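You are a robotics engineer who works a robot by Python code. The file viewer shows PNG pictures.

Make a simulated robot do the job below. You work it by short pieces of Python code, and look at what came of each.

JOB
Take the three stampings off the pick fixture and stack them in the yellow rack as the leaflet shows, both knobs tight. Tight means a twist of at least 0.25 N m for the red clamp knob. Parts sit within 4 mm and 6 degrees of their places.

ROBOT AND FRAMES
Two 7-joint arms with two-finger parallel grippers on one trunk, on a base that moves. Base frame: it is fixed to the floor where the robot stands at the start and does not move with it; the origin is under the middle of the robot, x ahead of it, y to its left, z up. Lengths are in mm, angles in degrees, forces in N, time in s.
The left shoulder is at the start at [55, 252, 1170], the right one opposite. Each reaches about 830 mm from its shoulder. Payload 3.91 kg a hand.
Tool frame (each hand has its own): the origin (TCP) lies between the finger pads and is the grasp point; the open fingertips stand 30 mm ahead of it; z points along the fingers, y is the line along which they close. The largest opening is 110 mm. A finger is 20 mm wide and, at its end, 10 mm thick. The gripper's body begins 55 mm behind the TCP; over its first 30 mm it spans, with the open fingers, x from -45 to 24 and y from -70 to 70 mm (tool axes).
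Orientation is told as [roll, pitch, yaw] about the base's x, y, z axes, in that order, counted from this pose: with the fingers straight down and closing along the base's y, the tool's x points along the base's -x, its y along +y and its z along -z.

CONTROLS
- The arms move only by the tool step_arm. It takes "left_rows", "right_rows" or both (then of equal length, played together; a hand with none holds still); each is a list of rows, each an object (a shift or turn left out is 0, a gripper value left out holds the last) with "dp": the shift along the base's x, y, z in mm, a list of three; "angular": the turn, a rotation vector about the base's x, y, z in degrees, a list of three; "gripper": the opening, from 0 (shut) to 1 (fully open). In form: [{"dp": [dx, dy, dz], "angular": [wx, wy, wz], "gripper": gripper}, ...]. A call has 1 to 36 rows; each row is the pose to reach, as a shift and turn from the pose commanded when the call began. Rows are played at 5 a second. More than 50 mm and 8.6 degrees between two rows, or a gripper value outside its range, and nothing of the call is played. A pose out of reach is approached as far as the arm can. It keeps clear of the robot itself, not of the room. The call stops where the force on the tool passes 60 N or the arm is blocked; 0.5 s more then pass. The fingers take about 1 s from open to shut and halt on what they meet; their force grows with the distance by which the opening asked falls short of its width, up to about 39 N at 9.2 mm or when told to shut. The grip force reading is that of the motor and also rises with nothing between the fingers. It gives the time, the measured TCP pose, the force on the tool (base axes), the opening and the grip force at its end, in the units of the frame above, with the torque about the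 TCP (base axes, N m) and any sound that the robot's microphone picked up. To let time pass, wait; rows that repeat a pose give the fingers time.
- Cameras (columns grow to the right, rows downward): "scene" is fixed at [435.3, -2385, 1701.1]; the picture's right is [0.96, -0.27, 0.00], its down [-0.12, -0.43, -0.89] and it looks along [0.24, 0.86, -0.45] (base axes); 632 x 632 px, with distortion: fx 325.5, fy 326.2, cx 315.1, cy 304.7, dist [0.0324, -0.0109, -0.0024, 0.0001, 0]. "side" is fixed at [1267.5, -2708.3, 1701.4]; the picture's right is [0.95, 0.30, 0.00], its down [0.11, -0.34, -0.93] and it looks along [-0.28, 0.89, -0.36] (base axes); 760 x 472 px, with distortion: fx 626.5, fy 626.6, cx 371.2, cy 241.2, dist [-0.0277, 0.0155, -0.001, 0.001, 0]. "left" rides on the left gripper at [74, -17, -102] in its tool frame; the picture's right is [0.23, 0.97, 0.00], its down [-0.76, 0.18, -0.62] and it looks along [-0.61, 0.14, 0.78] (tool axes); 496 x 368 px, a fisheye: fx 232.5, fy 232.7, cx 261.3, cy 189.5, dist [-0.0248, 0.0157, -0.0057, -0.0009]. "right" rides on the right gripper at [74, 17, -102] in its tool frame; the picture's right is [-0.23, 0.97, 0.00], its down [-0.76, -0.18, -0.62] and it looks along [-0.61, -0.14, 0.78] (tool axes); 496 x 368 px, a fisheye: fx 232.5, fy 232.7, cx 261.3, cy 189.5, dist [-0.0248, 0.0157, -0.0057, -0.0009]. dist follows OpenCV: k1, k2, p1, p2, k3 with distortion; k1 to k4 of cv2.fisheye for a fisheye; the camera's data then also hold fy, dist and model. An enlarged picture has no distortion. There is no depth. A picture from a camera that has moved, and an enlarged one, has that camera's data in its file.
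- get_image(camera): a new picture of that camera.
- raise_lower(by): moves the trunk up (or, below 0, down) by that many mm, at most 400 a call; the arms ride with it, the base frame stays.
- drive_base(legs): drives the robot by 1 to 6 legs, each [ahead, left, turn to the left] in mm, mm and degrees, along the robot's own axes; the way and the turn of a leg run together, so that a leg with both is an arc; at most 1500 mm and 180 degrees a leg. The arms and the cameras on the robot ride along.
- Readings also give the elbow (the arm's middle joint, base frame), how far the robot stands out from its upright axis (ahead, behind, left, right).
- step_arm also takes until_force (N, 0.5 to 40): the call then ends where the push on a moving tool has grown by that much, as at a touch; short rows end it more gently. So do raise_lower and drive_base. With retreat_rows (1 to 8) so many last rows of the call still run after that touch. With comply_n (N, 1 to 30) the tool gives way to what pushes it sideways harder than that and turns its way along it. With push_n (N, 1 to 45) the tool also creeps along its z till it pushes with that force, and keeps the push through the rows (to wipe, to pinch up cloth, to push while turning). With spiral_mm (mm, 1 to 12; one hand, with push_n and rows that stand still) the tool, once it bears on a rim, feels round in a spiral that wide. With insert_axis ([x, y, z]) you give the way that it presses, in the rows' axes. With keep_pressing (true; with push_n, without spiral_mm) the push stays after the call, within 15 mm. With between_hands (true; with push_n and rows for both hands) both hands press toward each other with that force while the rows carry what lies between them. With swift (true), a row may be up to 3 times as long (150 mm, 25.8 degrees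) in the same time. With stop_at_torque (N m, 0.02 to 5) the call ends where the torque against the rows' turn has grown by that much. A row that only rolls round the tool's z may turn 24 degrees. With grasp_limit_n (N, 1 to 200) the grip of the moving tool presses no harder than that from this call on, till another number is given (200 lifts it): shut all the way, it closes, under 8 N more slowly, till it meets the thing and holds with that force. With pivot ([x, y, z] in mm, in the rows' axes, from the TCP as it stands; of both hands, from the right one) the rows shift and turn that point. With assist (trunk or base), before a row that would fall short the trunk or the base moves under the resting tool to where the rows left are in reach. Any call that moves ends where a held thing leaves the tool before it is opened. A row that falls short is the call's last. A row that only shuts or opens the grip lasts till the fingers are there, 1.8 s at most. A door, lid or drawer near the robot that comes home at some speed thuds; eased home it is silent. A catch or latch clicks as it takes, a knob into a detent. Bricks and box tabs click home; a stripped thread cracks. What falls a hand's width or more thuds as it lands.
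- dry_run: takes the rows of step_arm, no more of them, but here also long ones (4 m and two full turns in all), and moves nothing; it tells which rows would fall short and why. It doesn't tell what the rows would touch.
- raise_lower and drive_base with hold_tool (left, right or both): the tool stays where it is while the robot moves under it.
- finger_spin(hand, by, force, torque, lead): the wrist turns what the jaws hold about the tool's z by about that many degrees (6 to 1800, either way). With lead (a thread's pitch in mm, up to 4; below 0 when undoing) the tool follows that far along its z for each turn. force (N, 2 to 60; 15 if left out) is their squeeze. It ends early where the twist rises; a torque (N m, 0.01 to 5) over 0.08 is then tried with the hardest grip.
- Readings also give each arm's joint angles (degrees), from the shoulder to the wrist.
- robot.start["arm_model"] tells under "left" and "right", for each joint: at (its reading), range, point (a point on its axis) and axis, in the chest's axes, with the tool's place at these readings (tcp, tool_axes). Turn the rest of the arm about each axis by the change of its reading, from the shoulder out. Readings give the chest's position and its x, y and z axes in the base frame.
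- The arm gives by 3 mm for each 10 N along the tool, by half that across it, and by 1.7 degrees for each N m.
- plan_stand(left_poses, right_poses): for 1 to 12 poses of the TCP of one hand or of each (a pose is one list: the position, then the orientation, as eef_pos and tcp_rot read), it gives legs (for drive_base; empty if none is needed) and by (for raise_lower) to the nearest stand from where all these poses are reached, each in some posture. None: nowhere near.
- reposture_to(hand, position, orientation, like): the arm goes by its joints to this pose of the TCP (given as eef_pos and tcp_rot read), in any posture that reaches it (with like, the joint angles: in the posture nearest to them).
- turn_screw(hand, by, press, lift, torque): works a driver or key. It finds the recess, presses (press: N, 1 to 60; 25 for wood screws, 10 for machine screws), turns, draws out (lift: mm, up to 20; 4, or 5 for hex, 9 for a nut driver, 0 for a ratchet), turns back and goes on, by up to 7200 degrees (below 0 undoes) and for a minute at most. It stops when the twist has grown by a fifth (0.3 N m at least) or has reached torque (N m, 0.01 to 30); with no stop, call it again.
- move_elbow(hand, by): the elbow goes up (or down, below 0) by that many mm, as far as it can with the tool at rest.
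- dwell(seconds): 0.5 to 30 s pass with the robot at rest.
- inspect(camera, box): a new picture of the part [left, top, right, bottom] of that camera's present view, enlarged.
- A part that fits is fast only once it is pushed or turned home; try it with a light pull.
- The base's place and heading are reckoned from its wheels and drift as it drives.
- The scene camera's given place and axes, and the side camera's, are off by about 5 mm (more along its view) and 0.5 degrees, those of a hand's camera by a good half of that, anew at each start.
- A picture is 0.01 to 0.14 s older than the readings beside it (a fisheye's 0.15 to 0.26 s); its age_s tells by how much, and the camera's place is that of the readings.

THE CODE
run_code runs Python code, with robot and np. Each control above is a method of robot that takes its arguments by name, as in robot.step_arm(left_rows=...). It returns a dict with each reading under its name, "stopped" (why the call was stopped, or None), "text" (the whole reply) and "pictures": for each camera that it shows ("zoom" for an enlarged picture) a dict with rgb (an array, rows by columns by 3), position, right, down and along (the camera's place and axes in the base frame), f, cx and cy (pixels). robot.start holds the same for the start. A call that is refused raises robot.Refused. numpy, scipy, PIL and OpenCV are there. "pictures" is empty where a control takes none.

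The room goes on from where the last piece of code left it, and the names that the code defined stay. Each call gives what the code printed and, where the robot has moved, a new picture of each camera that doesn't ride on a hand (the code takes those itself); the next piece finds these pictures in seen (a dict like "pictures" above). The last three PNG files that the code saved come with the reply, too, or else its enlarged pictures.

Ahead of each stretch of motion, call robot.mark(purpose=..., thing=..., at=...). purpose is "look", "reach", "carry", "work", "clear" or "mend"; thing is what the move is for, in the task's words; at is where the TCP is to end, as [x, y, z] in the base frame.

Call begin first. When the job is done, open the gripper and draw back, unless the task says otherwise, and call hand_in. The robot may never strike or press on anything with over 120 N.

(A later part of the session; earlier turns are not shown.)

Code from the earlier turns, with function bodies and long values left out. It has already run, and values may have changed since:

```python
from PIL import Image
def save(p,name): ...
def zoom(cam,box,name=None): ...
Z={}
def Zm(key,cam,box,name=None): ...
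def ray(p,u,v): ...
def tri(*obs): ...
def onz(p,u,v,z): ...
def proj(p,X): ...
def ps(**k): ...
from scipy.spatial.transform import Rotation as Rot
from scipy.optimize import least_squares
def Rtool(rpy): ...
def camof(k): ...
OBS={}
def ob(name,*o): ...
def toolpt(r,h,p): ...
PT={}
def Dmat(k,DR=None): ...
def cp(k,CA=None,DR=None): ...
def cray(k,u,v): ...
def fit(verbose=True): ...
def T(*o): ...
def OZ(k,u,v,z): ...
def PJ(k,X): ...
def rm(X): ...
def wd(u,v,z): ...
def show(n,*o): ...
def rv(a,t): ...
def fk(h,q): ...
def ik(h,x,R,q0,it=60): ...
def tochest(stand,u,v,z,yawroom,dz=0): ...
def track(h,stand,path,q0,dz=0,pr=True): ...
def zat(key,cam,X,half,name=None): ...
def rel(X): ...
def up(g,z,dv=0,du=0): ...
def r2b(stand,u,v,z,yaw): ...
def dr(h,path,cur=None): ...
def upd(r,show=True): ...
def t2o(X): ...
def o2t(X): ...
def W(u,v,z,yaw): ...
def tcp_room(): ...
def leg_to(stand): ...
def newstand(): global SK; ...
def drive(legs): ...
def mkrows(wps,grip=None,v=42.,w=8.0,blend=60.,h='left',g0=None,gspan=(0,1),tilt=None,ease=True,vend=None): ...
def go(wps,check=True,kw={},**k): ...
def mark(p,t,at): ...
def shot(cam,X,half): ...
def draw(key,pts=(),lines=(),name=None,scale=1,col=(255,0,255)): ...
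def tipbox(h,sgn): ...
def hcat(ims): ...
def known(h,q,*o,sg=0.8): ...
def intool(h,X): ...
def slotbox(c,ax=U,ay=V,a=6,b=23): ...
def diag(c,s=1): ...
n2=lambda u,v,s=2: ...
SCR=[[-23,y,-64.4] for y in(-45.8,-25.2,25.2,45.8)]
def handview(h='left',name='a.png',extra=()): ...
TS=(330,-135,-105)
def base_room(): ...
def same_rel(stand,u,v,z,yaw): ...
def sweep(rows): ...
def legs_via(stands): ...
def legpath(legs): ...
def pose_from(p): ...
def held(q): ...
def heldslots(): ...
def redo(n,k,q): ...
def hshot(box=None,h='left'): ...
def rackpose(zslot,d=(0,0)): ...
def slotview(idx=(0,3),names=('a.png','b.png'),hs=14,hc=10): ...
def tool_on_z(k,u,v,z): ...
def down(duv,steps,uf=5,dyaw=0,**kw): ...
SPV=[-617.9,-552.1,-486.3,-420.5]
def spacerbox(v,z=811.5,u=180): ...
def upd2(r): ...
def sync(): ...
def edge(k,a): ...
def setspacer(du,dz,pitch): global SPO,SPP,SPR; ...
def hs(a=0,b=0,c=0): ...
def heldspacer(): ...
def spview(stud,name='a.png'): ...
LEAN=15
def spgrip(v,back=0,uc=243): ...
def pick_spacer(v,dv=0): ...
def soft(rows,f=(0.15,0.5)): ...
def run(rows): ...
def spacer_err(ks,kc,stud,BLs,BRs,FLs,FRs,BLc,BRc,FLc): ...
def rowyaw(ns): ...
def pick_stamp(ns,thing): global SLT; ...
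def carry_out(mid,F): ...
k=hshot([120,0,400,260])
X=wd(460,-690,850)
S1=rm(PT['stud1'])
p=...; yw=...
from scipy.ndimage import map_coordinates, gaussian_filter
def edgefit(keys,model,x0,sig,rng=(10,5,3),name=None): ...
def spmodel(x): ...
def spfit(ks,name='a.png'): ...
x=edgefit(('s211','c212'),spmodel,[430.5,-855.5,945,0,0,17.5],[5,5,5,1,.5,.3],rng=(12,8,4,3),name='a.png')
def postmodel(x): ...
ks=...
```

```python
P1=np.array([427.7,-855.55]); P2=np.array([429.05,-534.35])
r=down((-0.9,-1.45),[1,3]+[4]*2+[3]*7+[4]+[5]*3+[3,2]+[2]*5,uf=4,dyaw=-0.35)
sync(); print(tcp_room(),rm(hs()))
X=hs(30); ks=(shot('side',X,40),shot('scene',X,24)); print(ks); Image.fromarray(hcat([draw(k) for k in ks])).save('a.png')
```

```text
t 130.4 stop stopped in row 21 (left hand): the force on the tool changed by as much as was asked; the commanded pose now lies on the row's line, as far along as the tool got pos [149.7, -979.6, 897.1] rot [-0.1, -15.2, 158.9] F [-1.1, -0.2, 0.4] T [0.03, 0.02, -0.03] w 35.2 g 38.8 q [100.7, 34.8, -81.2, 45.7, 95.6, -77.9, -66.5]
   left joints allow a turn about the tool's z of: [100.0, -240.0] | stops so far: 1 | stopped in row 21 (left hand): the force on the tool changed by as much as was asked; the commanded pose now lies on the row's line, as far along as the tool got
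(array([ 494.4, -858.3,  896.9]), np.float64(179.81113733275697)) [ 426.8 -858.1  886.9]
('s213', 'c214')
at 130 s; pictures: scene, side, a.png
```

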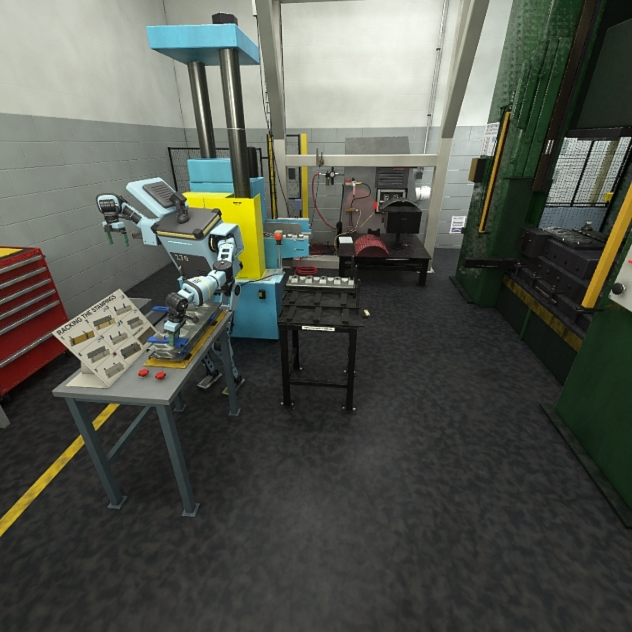

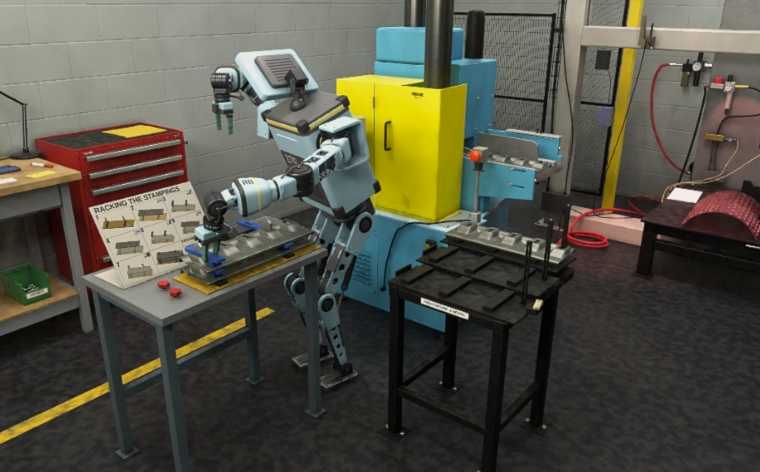

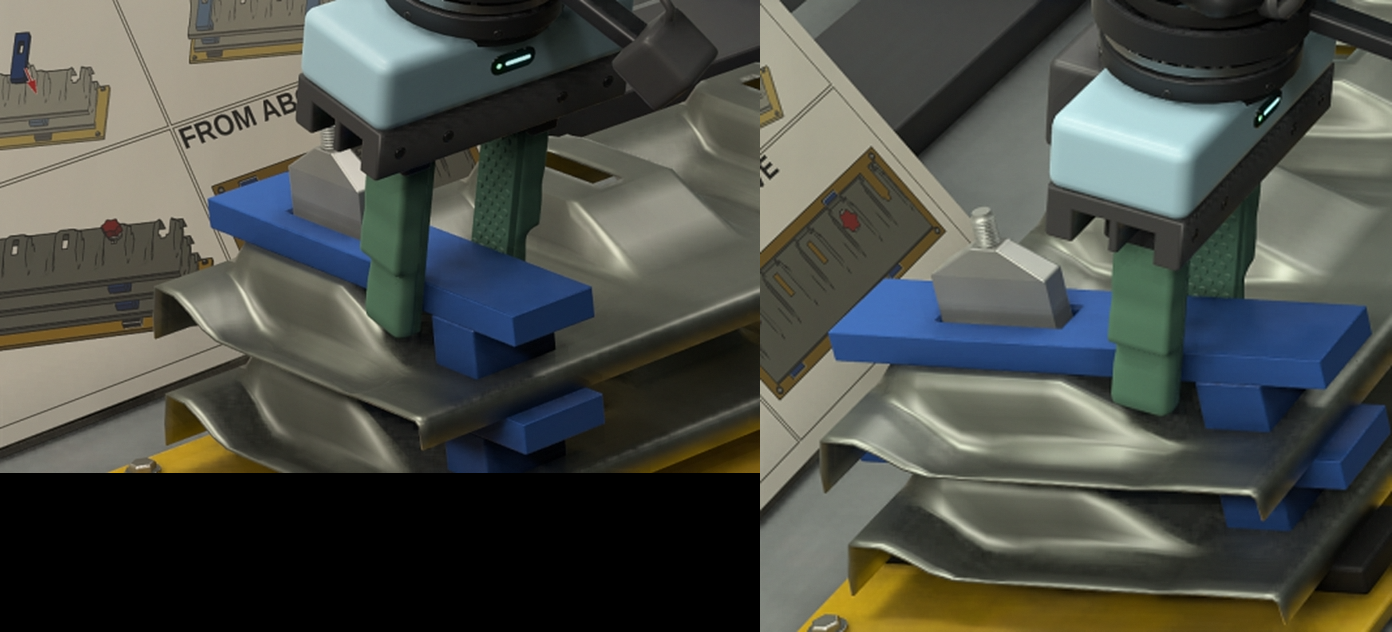

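```python
mark('clear','third spacer',W(508,-856,942,-180))
r=upd(robot.step_arm(left_rows=[{'gripper':50/110}]))
mark('reach','fourth spacer',W(*spgrip(SPV[3])))
p,yw=tcp_room()
r=go([W(p[0]+12,p[1],942,-180),W(470,-740,960,-180),W(290,-500,930,-180),W(*spgrip(SPV[3],70)),W(*spgrip(SPV[3],38))],tilt=(0,-LEAN),blend=[18,50,40,14],v=42)
sync(); print(tcp_room(),spgrip(SPV[3],38))
k=hshot([120,0,400,260]); print(k); draw(k,lines=sum([spacerbox(v) for v in SPV[3:]],[])+[tipbox('left',1),tipbox('left',-1)],name='a.png',scale=2)
```

```text
t 131.2 stop None pos [149.8, -979.5, 897.1] rot [-0.1, -15.2, 158.9] F [0.1, 0.2, 0.6] T [0.01, 0.04, 0.04] w 50.2 g 0.0 q [100.7, 34.8, -81.2, 45.7, 95.5, -77.9, -66.5]
   left joints allow a turn about the tool's z of: [100.0, -240.0] | stops so far: 1
17 rows
t 135.1 stop None pos [87.8, -487.3, 856.7] rot [0.1, -15.2, 159.3] F [-0.2, -0.2, -0.5] T [0.01, 0.03, -0.01] w 50.2 g 0.0 q [90.6, 21.9, -96.9, 128.0, 55.8, -78.4, 33.6]
   left joints allow a turn about the tool's z of: [250.0, -170.0] | stops so far: 1
(array([ 260.2, -419.7,  856.9]), np.float64(-179.75683052955475)) (np.float64(257.2350474806386), -420.5, np.float64(859.3259204458988), -180)
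h215
at 135 s; pictures: scene, side, a.png
```

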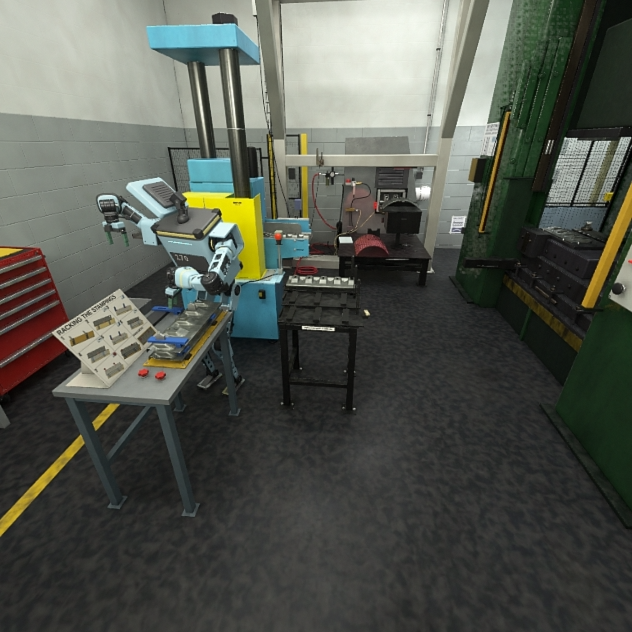

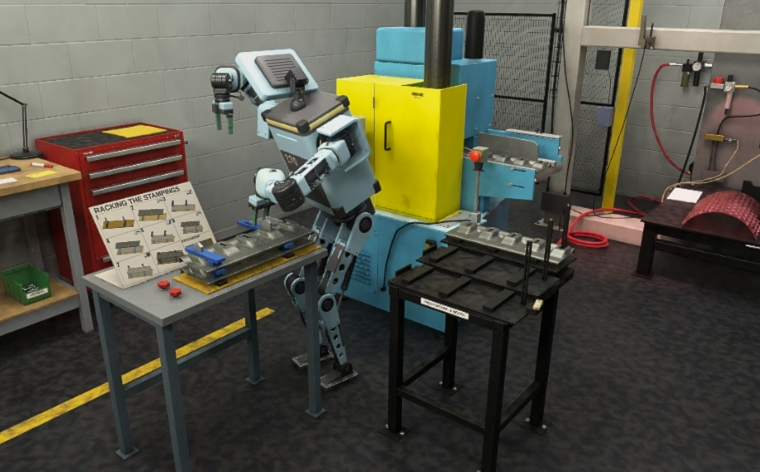

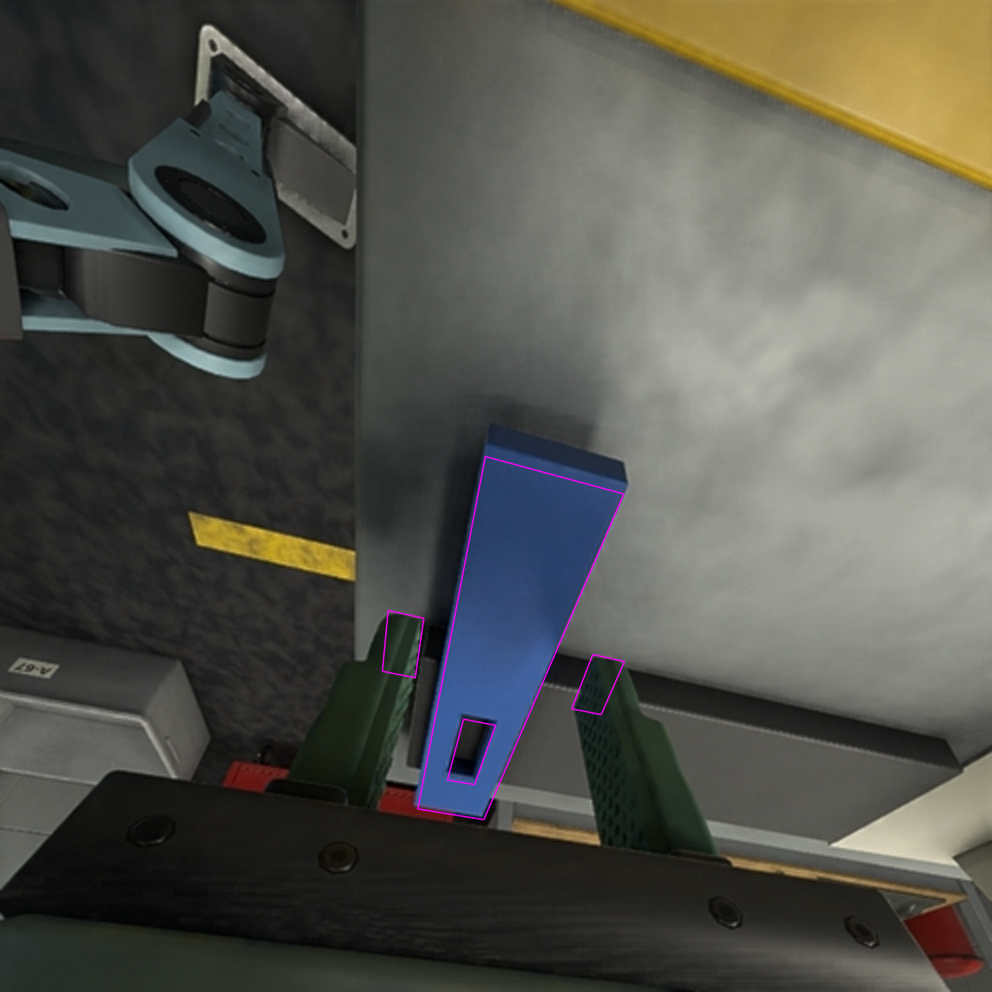

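```python
if pick_spacer(SPV[3],0):
    p,yw=tcp_room(); uu=P2[0]-SPO[0]-1
    mark('carry','fourth spacer',W(uu,P2[1],898,-180))
    r=run(soft(mkrows([W(p[0]+3,p[1],880,-180),W(305,-525,988,-180),W(uu,P2[1],988,-180),W(uu,P2[1],943-SPO[2],-180)],blend=[20,35,22],v=38,tilt=(0,SPP))))
    sync(); print(tcp_room(),rm(hs())); ks=spview('stud2'); x=spfit(ks)
```

```text
5 rows
t 137.0 stop None pos [75.0, -483.5, 822.8] rot [0.0, -15.0, 158.8] F [1.3, -0.2, 0.6] T [0.0, 0.0, 0.02] w 50.2 g 0.0 q [87.4, 20.0, -99.2, 122.8, 52.3, -75.7, 31.4]
   left joints allow a turn about the tool's z of: [240.0, -200.0] | stops so far: 1
t 137.8 stop None pos [74.8, -483.3, 822.9] rot [0.1, -14.6, 158.7] F [-0.4, 0.1, -0.8] T [0.01, 0.06, -0.03] w 35.0 g 38.7 q [87.6, 19.6, -99.2, 122.5, 52.7, -76.0, 31.4]
   left joints allow a turn about the tool's z of: [240.0, -200.0] | stops so far: 1
[ 246.1 -421.2  823.4] 179.69039619985267
[-66.1   0.  -11.2] -14.594285073134456
16 rows
t 141.3 stop None pos [264.7, -678.6, 953.5] rot [0.1, -14.7, 159.1] F [-0.5, 0.3, -1.2] T [-0.01, 0.0, -0.01] w 35.0 g 38.9 q [97.8, 74.1, -81.6, 138.4, 85.2, -74.4, -10.9]
   left joints allow a turn about the tool's z of: [160.0, -180.0] | stops so far: 1
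(array([ 492.7, -535.2,  953.5]), np.float64(-179.9519205675432)) [ 426.6 -535.3  942.5]
('s216', 'c217')
rms px 0.76
[426.62, -532.76, 942.05, 0.43, 0.04, 18.42]
at 141 s; pictures: scene, side, a.png
```

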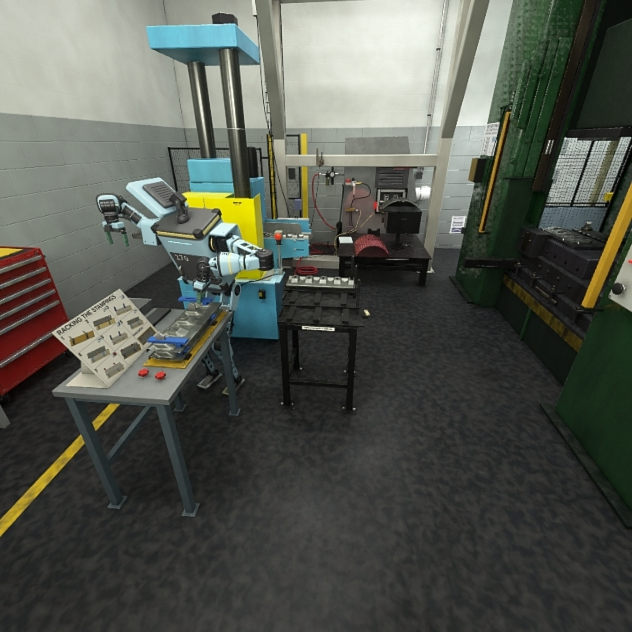

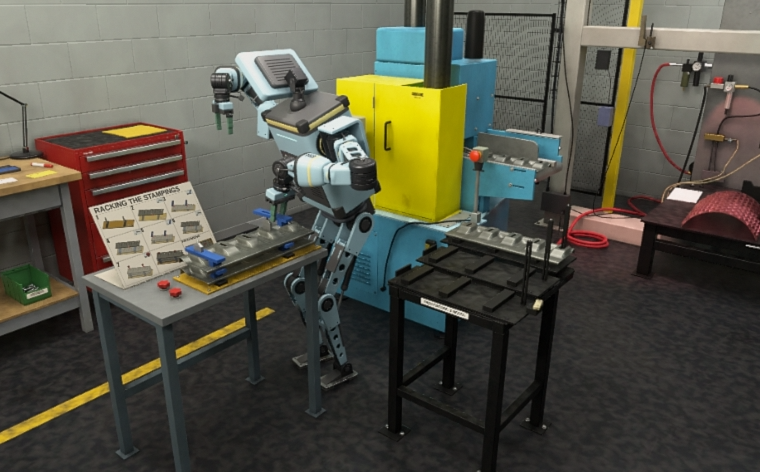

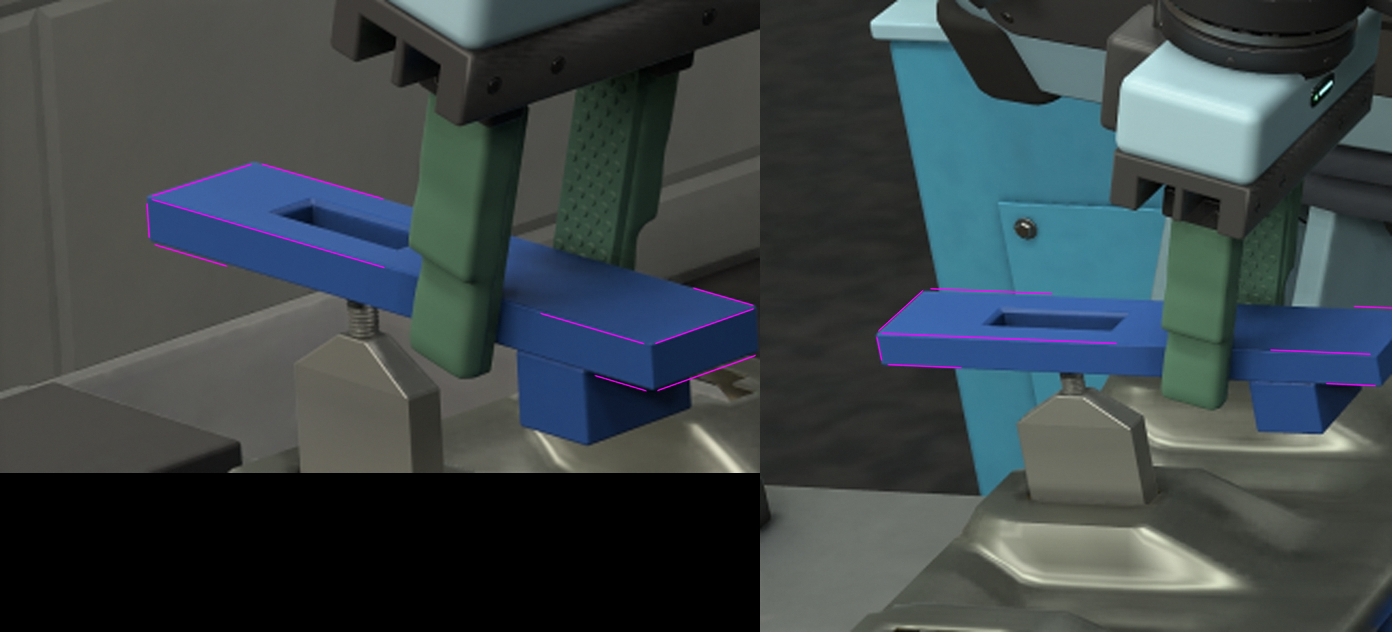

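```python
for x0 in ([427,-534,942],[428,-535,942.5],[426.5,-533,941.5]):
    x=edgefit(ks,spmodel,[*x0,0.3,0,17.8],[5,5,5,1,.5,.02],rng=(6,4,3,3),name='a.png'); print(np.round(x,2).tolist())
print('post',np.round(edgefit(ks,postmodel,[429,-534.3,903,21,5.3],[3,3,.1,.05,.05],rng=(5,3,3)),2).tolist())
e,yaw=spacer_err(ks[0],ks[1],'stud2',(147,198),(256,163),(648,346),(755,307),(116,334),(166,291),(617,356))
```

```text
rms px 0.83
[426.4, -532.85, 941.84, 0.85, 0.01, 17.8]
rms px 0.81
[426.38, -532.82, 941.82, 0.85, 0.01, 17.8]
rms px 0.81
[426.39, -532.84, 941.83, 0.86, 0.01, 17.8]
rms px 0.25
post [429.11, -534.4, 903.0, 20.96, 5.29]
[ 370.3 -551.6  941.9] [ 371.1 -516.1  942.1] [ 550.5 -552.   942.4] [0.1, 0.1] [0.4, 0.4] [0.1, 0.1]
[ 549.3 -515.   942.4]
slot [ 427.3 -533.7  942.1] yaw 0.1 stud [ 428.8 -533.8  926.4]
at 141 s; pictures: a.png
```

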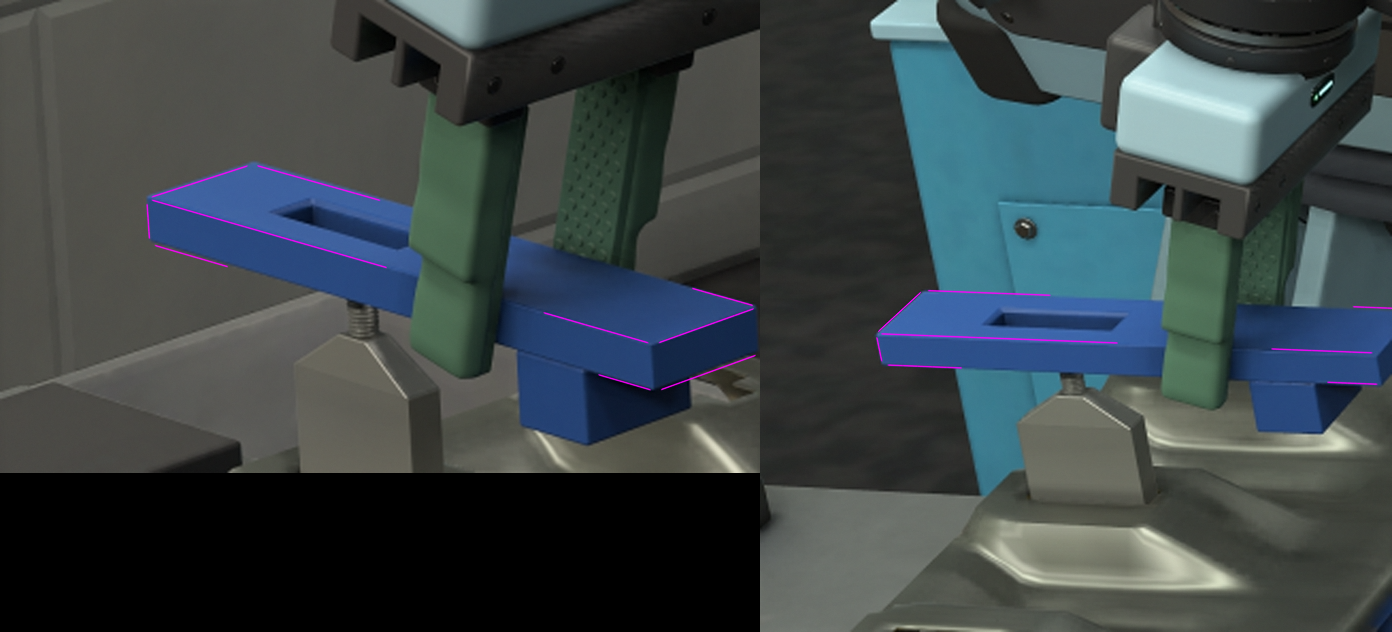

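```python
r=down((2.0,-1.1),[1,3]+[4]*1+[3]*7+[4]+[5]*3+[3,2]+[2]*5,uf=4,dyaw=-0.2)
sync(); print(tcp_room(),rm(hs()))
X=hs(30); ks=(shot('side',X,40),shot('scene',X,24)); print(ks); Image.fromarray(hcat([draw(k) for k in ks])).save('a.png')
```

```text
t 145.8 stop stopped in row 20 (left hand): the force on the tool changed by as much as was asked; the commanded pose now lies on the row's line, as far along as the tool got pos [267.8, -680.0, 898.1] rot [0.0, -14.7, 159.1] F [-0.1, 0.3, 0.8] T [0.02, -0.05, 0.04] w 35.0 g 39.2 q [90.4, 73.4, -85.2, 135.6, 76.4, -68.5, -12.2]
   left joints allow a turn about the tool's z of: [160.0, -180.0] | stops so far: 1 | stopped in row 20 (left hand): the force on the tool changed by as much as was asked; the commanded pose now lies on the row's line, as far along as the tool got
(array([ 497. , -535.8,  897.9]), np.float64(-179.94343669068212)) [ 430.9 -535.8  886.7]
('s218', 'c219')
at 146 s; pictures: scene, side, a.png
```

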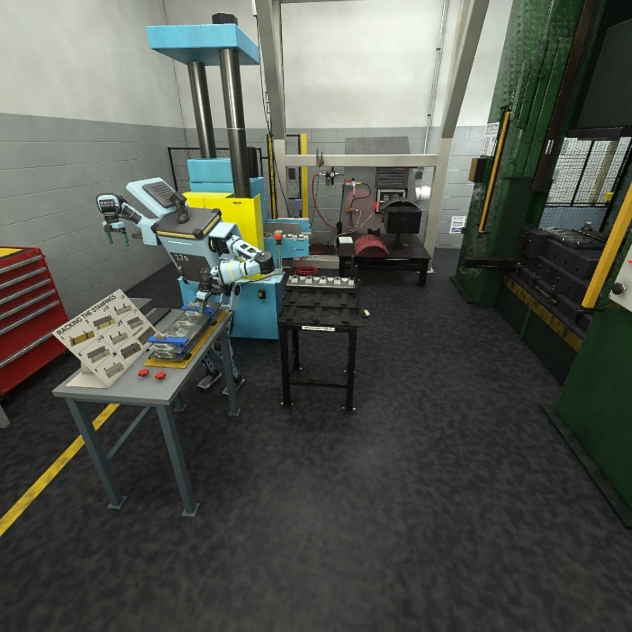

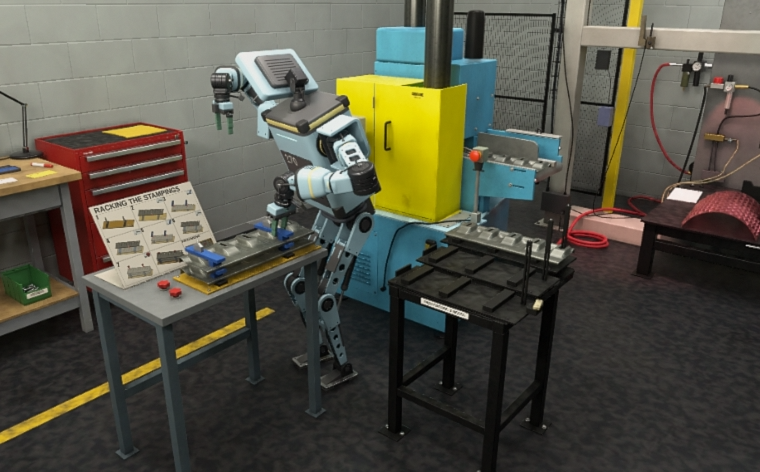

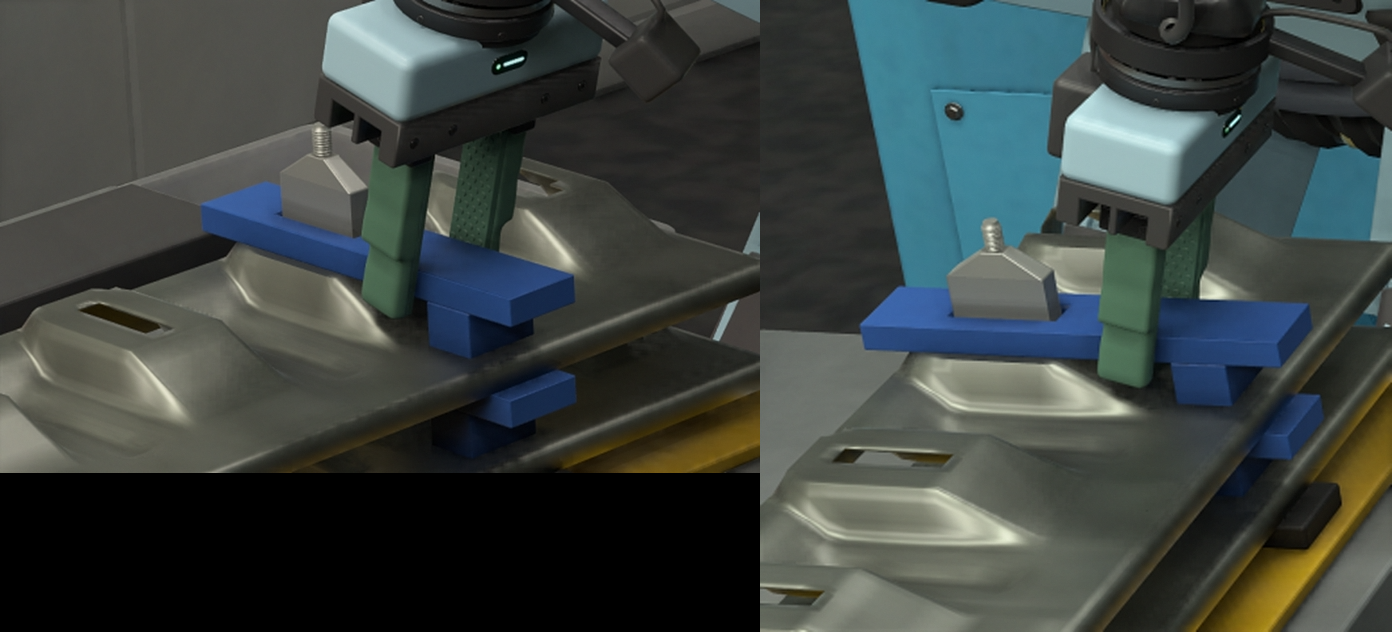

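```python
mark('clear','fourth spacer',W(510,-534,942,-180))
r=upd(robot.step_arm(left_rows=[{'gripper':50/110}]))
FC=(405,-50,-24); c3=rm(PT['C3']); GC=(c3[0],c3[1]-28.5,c3[2]+11)
mark('reach','third stamping',W(*GC,-90))
p,yw=tcp_room(); F=same_rel(FC,GC[0],GC[1],905,-90); print(F)
r=go([W(p[0]+12,p[1],942,-180),W(590,-630,950,-176),W(*F)],grip=76/110,gspan=(0.3,0.9),blend=[18,50],v=42)
lg=legs_via([FC]); print(lg,legpath(lg))
if min(legpath(lg).values())>295:
    r=drive(lg); sync(); print(tcp_room())
    handview(name='a.png')
    LC=[slotbox(PT[n]) for n in('C1','C2','C3','C4')]
    k=hshot([120,0,400,260]); print(k); draw(k,lines=LC,name='b.png',scale=2)
```

```text
t 146.3 stop None pos [267.7, -680.0, 898.1] rot [0.0, -14.7, 159.1] F [-0.1, 0.3, -0.4] T [0.0, -0.01, -0.03] w 50.0 g 0.0 q [90.4, 73.4, -85.2, 135.6, 76.4, -68.5, -12.2]
   left joints allow a turn about the tool's z of: [160.0, -180.0] | stops so far: 1
(np.float64(694.0917895034534), np.float64(-777.0334292217212), np.float64(905.0), np.float64(-171.1562485934974))
11 rows
t 149.0 stop None pos [365.2, -975.3, 906.3] rot [0.0, -0.3, 167.5] F [0.8, -0.1, 0.4] T [-0.01, -0.01, 0.01] w 76.1 g 0.1 q [97.9, 64.7, -81.1, 75.5, 85.3, -83.4, -55.7]
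   left joints allow a turn about the tool's z of: [110.0, -220.0] | stops so far: 1
[[-52.386057149630126, 105.44173626890304, 81.15624859349737]] {'legF': 297.1, 'legB': 321.0, 'fixF': 498.3, 'fixB': 486.0}
t 152.9 stop None pos [1087.2, -196.5, 905.0] rot [0.0, -0.4, -110.7] F [0.5, 0.0, 0.3] T [-0.03, 0.01, -0.04] w 76.1 g 0.1 q [97.9, 64.8, -81.2, 75.6, 85.3, -83.3, -55.6]
   stops so far: 1
stand 5 [355.1, -193.5, -44.7] room [404.2 -50.2   0. ] -23.756248593497393 chest [380.3, -219.5, 1179.5]
(array([1089.7,  208.8,  905. ]), np.float64(-89.74116030294984))
('s220', 'c221')
h222
at 153 s; pictures: scene, side, a.png, b.png
```

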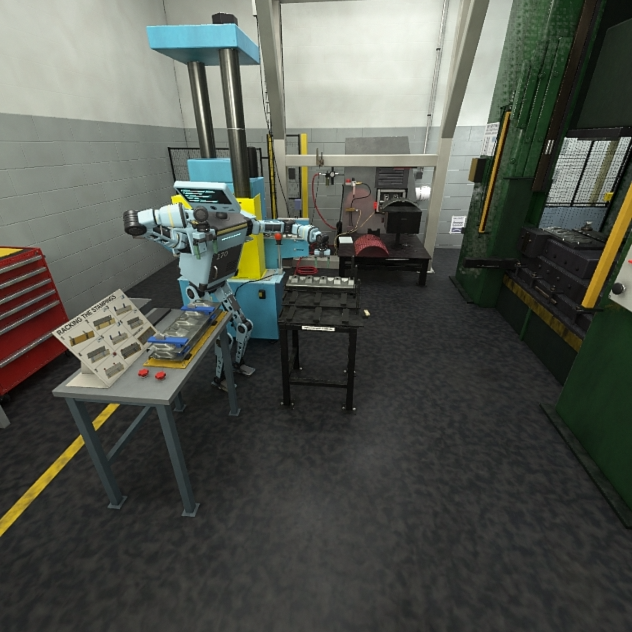

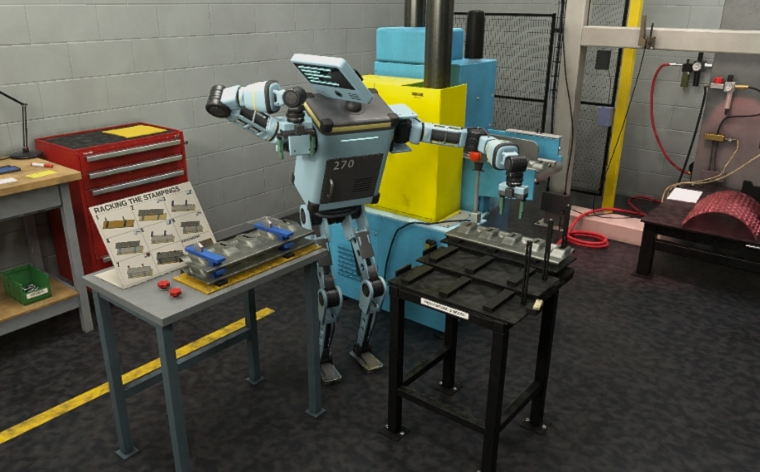

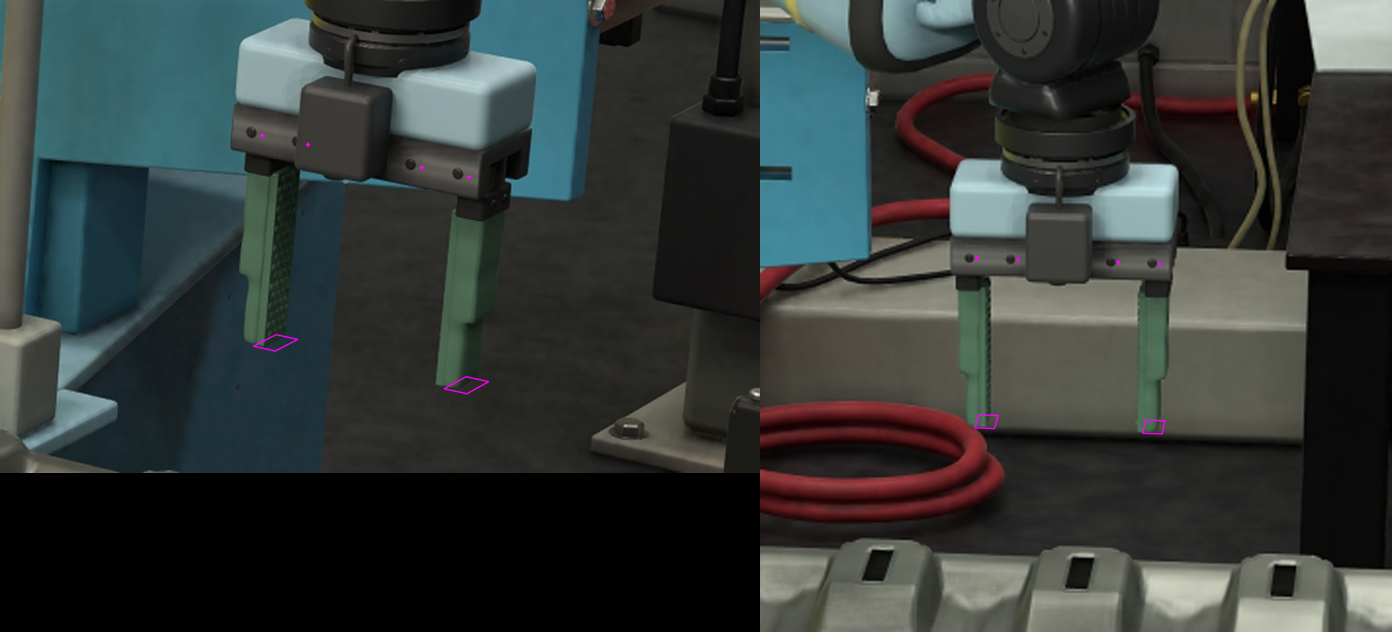

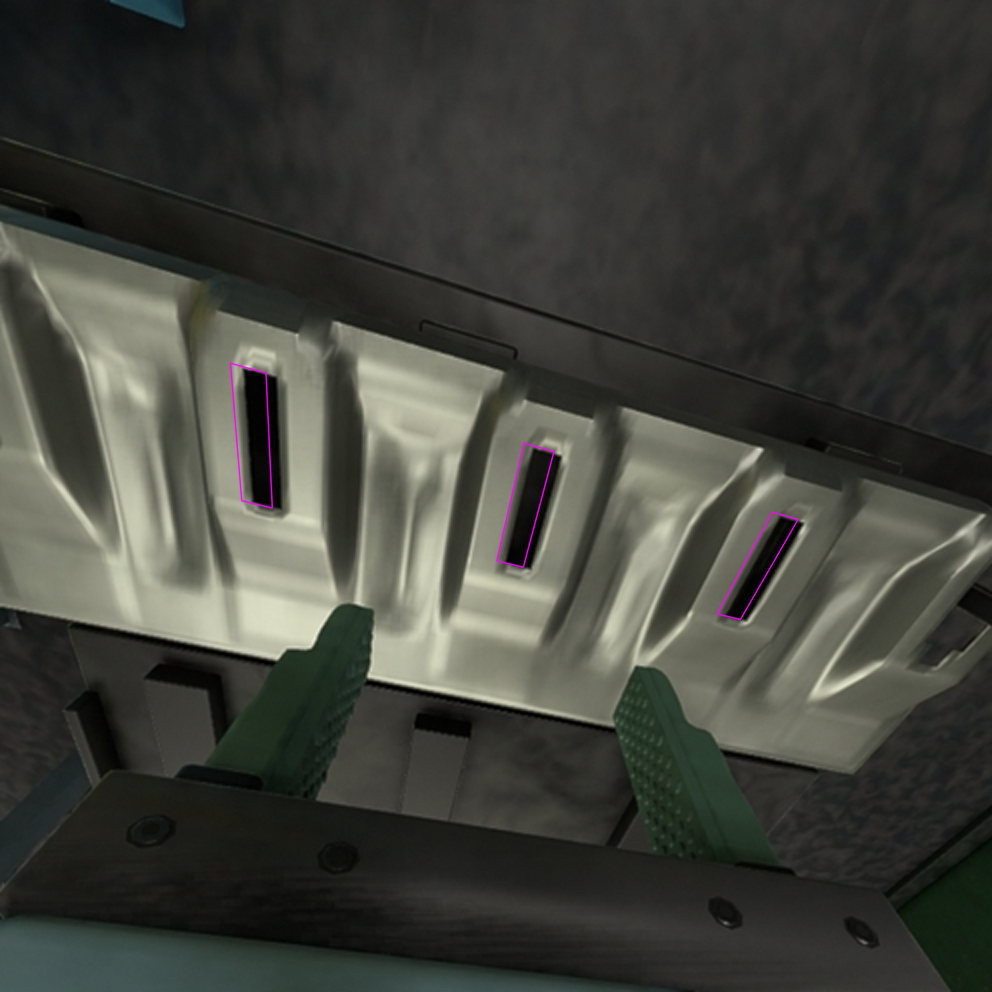

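```python
known('left',SCR[0],('s220',251,132),('c221',209,258)); known('left',SCR[2],('s220',410,164),('c221',350.5,262)); known('left',SCR[3],('s220',457.5,173.5),('c221',392.5,264))
ob('C2',('h222',*diag([(244,368),(277,377),(281,511),(253,504)],2)))
ob('C3',('h222',*diag([(533,447),(561,454),(530,569),(505,564)],2)))
ob('C4',('h222',*diag([(779,516),(803,521),(747,622),(726,617)],2)))
fit()
for n in('C1','C2','C3','C4'): print(n,rm(PT[n]))
print(tcp_room(),rowyaw(['C1','C2','C3','C4']))
e=[np.linalg.norm(PJ('h222',PT[n])[0]-np.array(OBS[n][-1][1:3])) for n in('C2','C3','C4')]; print('px',e)
if max(e)<2.5:
    ok=pick_stamp(['C1','C2','C3','C4'],'third stamping')
    POSTS=[(1345,-181,949),(1328.5,29.5,962),(rm(PT['C3'])[0]+213.5,rm(PT['C3'])[1]+12,978)]
    p,yw=tcp_room(); F=same_rel(TS,457,-640.5,1005,0); print(F)
    rows=carry_out((p[0]-85,p[1]-62,935,-89),F); sweep(rows[:18]); print(len(rows),robot.dry_run(left_rows=rows)['text'])
```

```text
side [-1.69, -0.81, 3.64, -0.05, 0.4, -0.12]
scene [0.74, -0.41, 3.46, 0.4, -0.45, -0.13]
left [0.03, 0.54, 0.11, 0.07, -0.06, -0.1]
right [0.8, -1.18, -0.11, 0.13, 0.1, 0.09]
drift {0: [0.0, 0.0, 0.0], 1: [-0.68, 1.97, -0.23], 2: [1.32, 3.77, -0.18], 3: [-1.79, 0.41, -0.67], 4: [2.5, 0.78, -0.33], 5: [-0.64, 1.42, -0.44]}
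worst [('A3', 'h106', np.float64(1.9)), ('sp3c', 'c6', np.float64(1.8)), ('sp3c', 's6', np.float64(1.4)), ('[9.4, 43, 29.4]', 'h106', np.float64(1.2)), ('stud1', 's4', np.float64(1.2)), ('A3', 'h109', np.float64(1.2)), ('postA', 'c2', np.float64(0.9)), ('estop', 'c10', np.float64(0.9))]
C1 [879.8 230.5 785.6]
C2 [987.8 229.7 785.7]
C3 [1094.1  230.4  785.5]
C4 [1200.4  230.1  785.6]
(array([1085.8,  207.9,  905. ]), np.float64(-89.82252521904722)) -0.031980382877256595
px [np.float64(0.0667840615825373), np.float64(0.242618579788125), np.float64(0.1892868506761269)]
7 rows
t 154.7 stop None pos [1092.9, -206.1, 796.4] rot [-0.1, 0.1, -110.7] F [-0.5, 0.5, 0.2] T [0.03, 0.02, 0.01] w 76.1 g 0.0 q [87.4, 56.7, -81.7, 63.3, 83.3, -71.9, -59.4]
   left joints allow a turn about the tool's z of: [110.0, -230.0] | stops so far: 1
(array([1094.5,  201.1,  796. ]), np.float64(-89.79857951188187)) (np.float64(1094.1049760364951), np.float64(201.8764907688006), np.float64(797.0417078768781))
t 156.3 stop None pos [1093.3, -205.8, 796.4] rot [-0.1, 0.1, -110.7] F [-0.7, 0.2, 0.1] T [0.01, 0.01, 0.02] w 53.6 g 38.3 q [87.4, 56.6, -81.7, 63.3, 83.3, -72.0, -59.5]
   left joints allow a turn about the tool's z of: [110.0, -230.0] | stops so far: 1
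[array([  29.7, -214.8,   10.7]), array([  28.5, -106.8,   10.4]), array([28.8, -0.6, 10.5]), array([ 28.2, 105.8,  10.2])]
t 158.4 stop None pos [1094.3, -206.3, 837.5] rot [-0.1, 0.0, -110.7] F [0.3, 1.0, -7.2] T [-0.13, 0.01, -0.02] w 53.6 g 39.0 q [90.9, 59.4, -81.4, 67.7, 83.6, -76.2, -57.9]
   left joints allow a turn about the tool's z of: [110.0, -230.0] | stops so far: 1
h223 h224
(np.float64(919.0388636442228), np.float64(-1.4266052906169548), np.float64(1005.0), np.float64(81.2623864904052))
[1095.   198.2  838.1] [(288, -151, 35), (77, -164, 19), (-11, -180, -1)]
[1095.   189.4  841.6] [(279, -148, 35), (68, -161, 19), (-11, -177, -1)]
[1095.   172.9  848.2] [(262, -141, 35), (52, -154, 19), (-11, -170, -1)]
[1095.   156.4  854.8] [(246, -135, 35), (35, -148, 19), (3, -163, -1)]
[1095.   146.5  858.8] [(236, -131, 35), (26, -144, 19), (12, -159, -1)]
[1086.3  145.8  866.6] [(236, -123, 44), (25, -136, 28), (13, -152, 8)]
[1068.7  144.3  882.4] [(237, -107, 60), (26, -120, 45), (13, -136, 26)]
[1042.4  142.2  906. ] [(240, -83, 85), (39, -96, 71), (19, -112, 53)]
[1016.1  138.   929.4] [(253, -60, 95), (62, -73, 91), (39, -89, 84)]
[1004.8  131.3  939.1] [(280, -50, 61), (83, -63, 85), (58, -79, 105)]
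[1000.8  125.2  942.1] [(307, -47, 17), (106, -60, 67), (68, -76, 114)]
[996.9 119.1 945.1] [(329, -44, -30), (133, -57, 46), (73, -73, 120)]
[992.9 113.  948.2] [(346, -41, -79), (161, -54, 22), (74, -70, 121)]
[989.  106.9 951.2] [(358, -38, -129), (187, -51, -5), (73, -67, 117)]
[985.  100.8 954.2] [(364, -35, -181), (210, -48, -36), (85, -64, 108)]
[981.1  94.7 957.3] [(364, -32, -232), (230, -45, -69), (107, -61, 94)]
[977.1  88.5 960.3] [(359, -29, -284), (247, -42, -104), (136, -58, 75)]
[973.2  82.4 963.3] [(348, -26, -334), (260, -39, -142), (168, -55, 51)]
33 every row is in reach
at 158 s; pictures: scene, side, a.png, b.png
```

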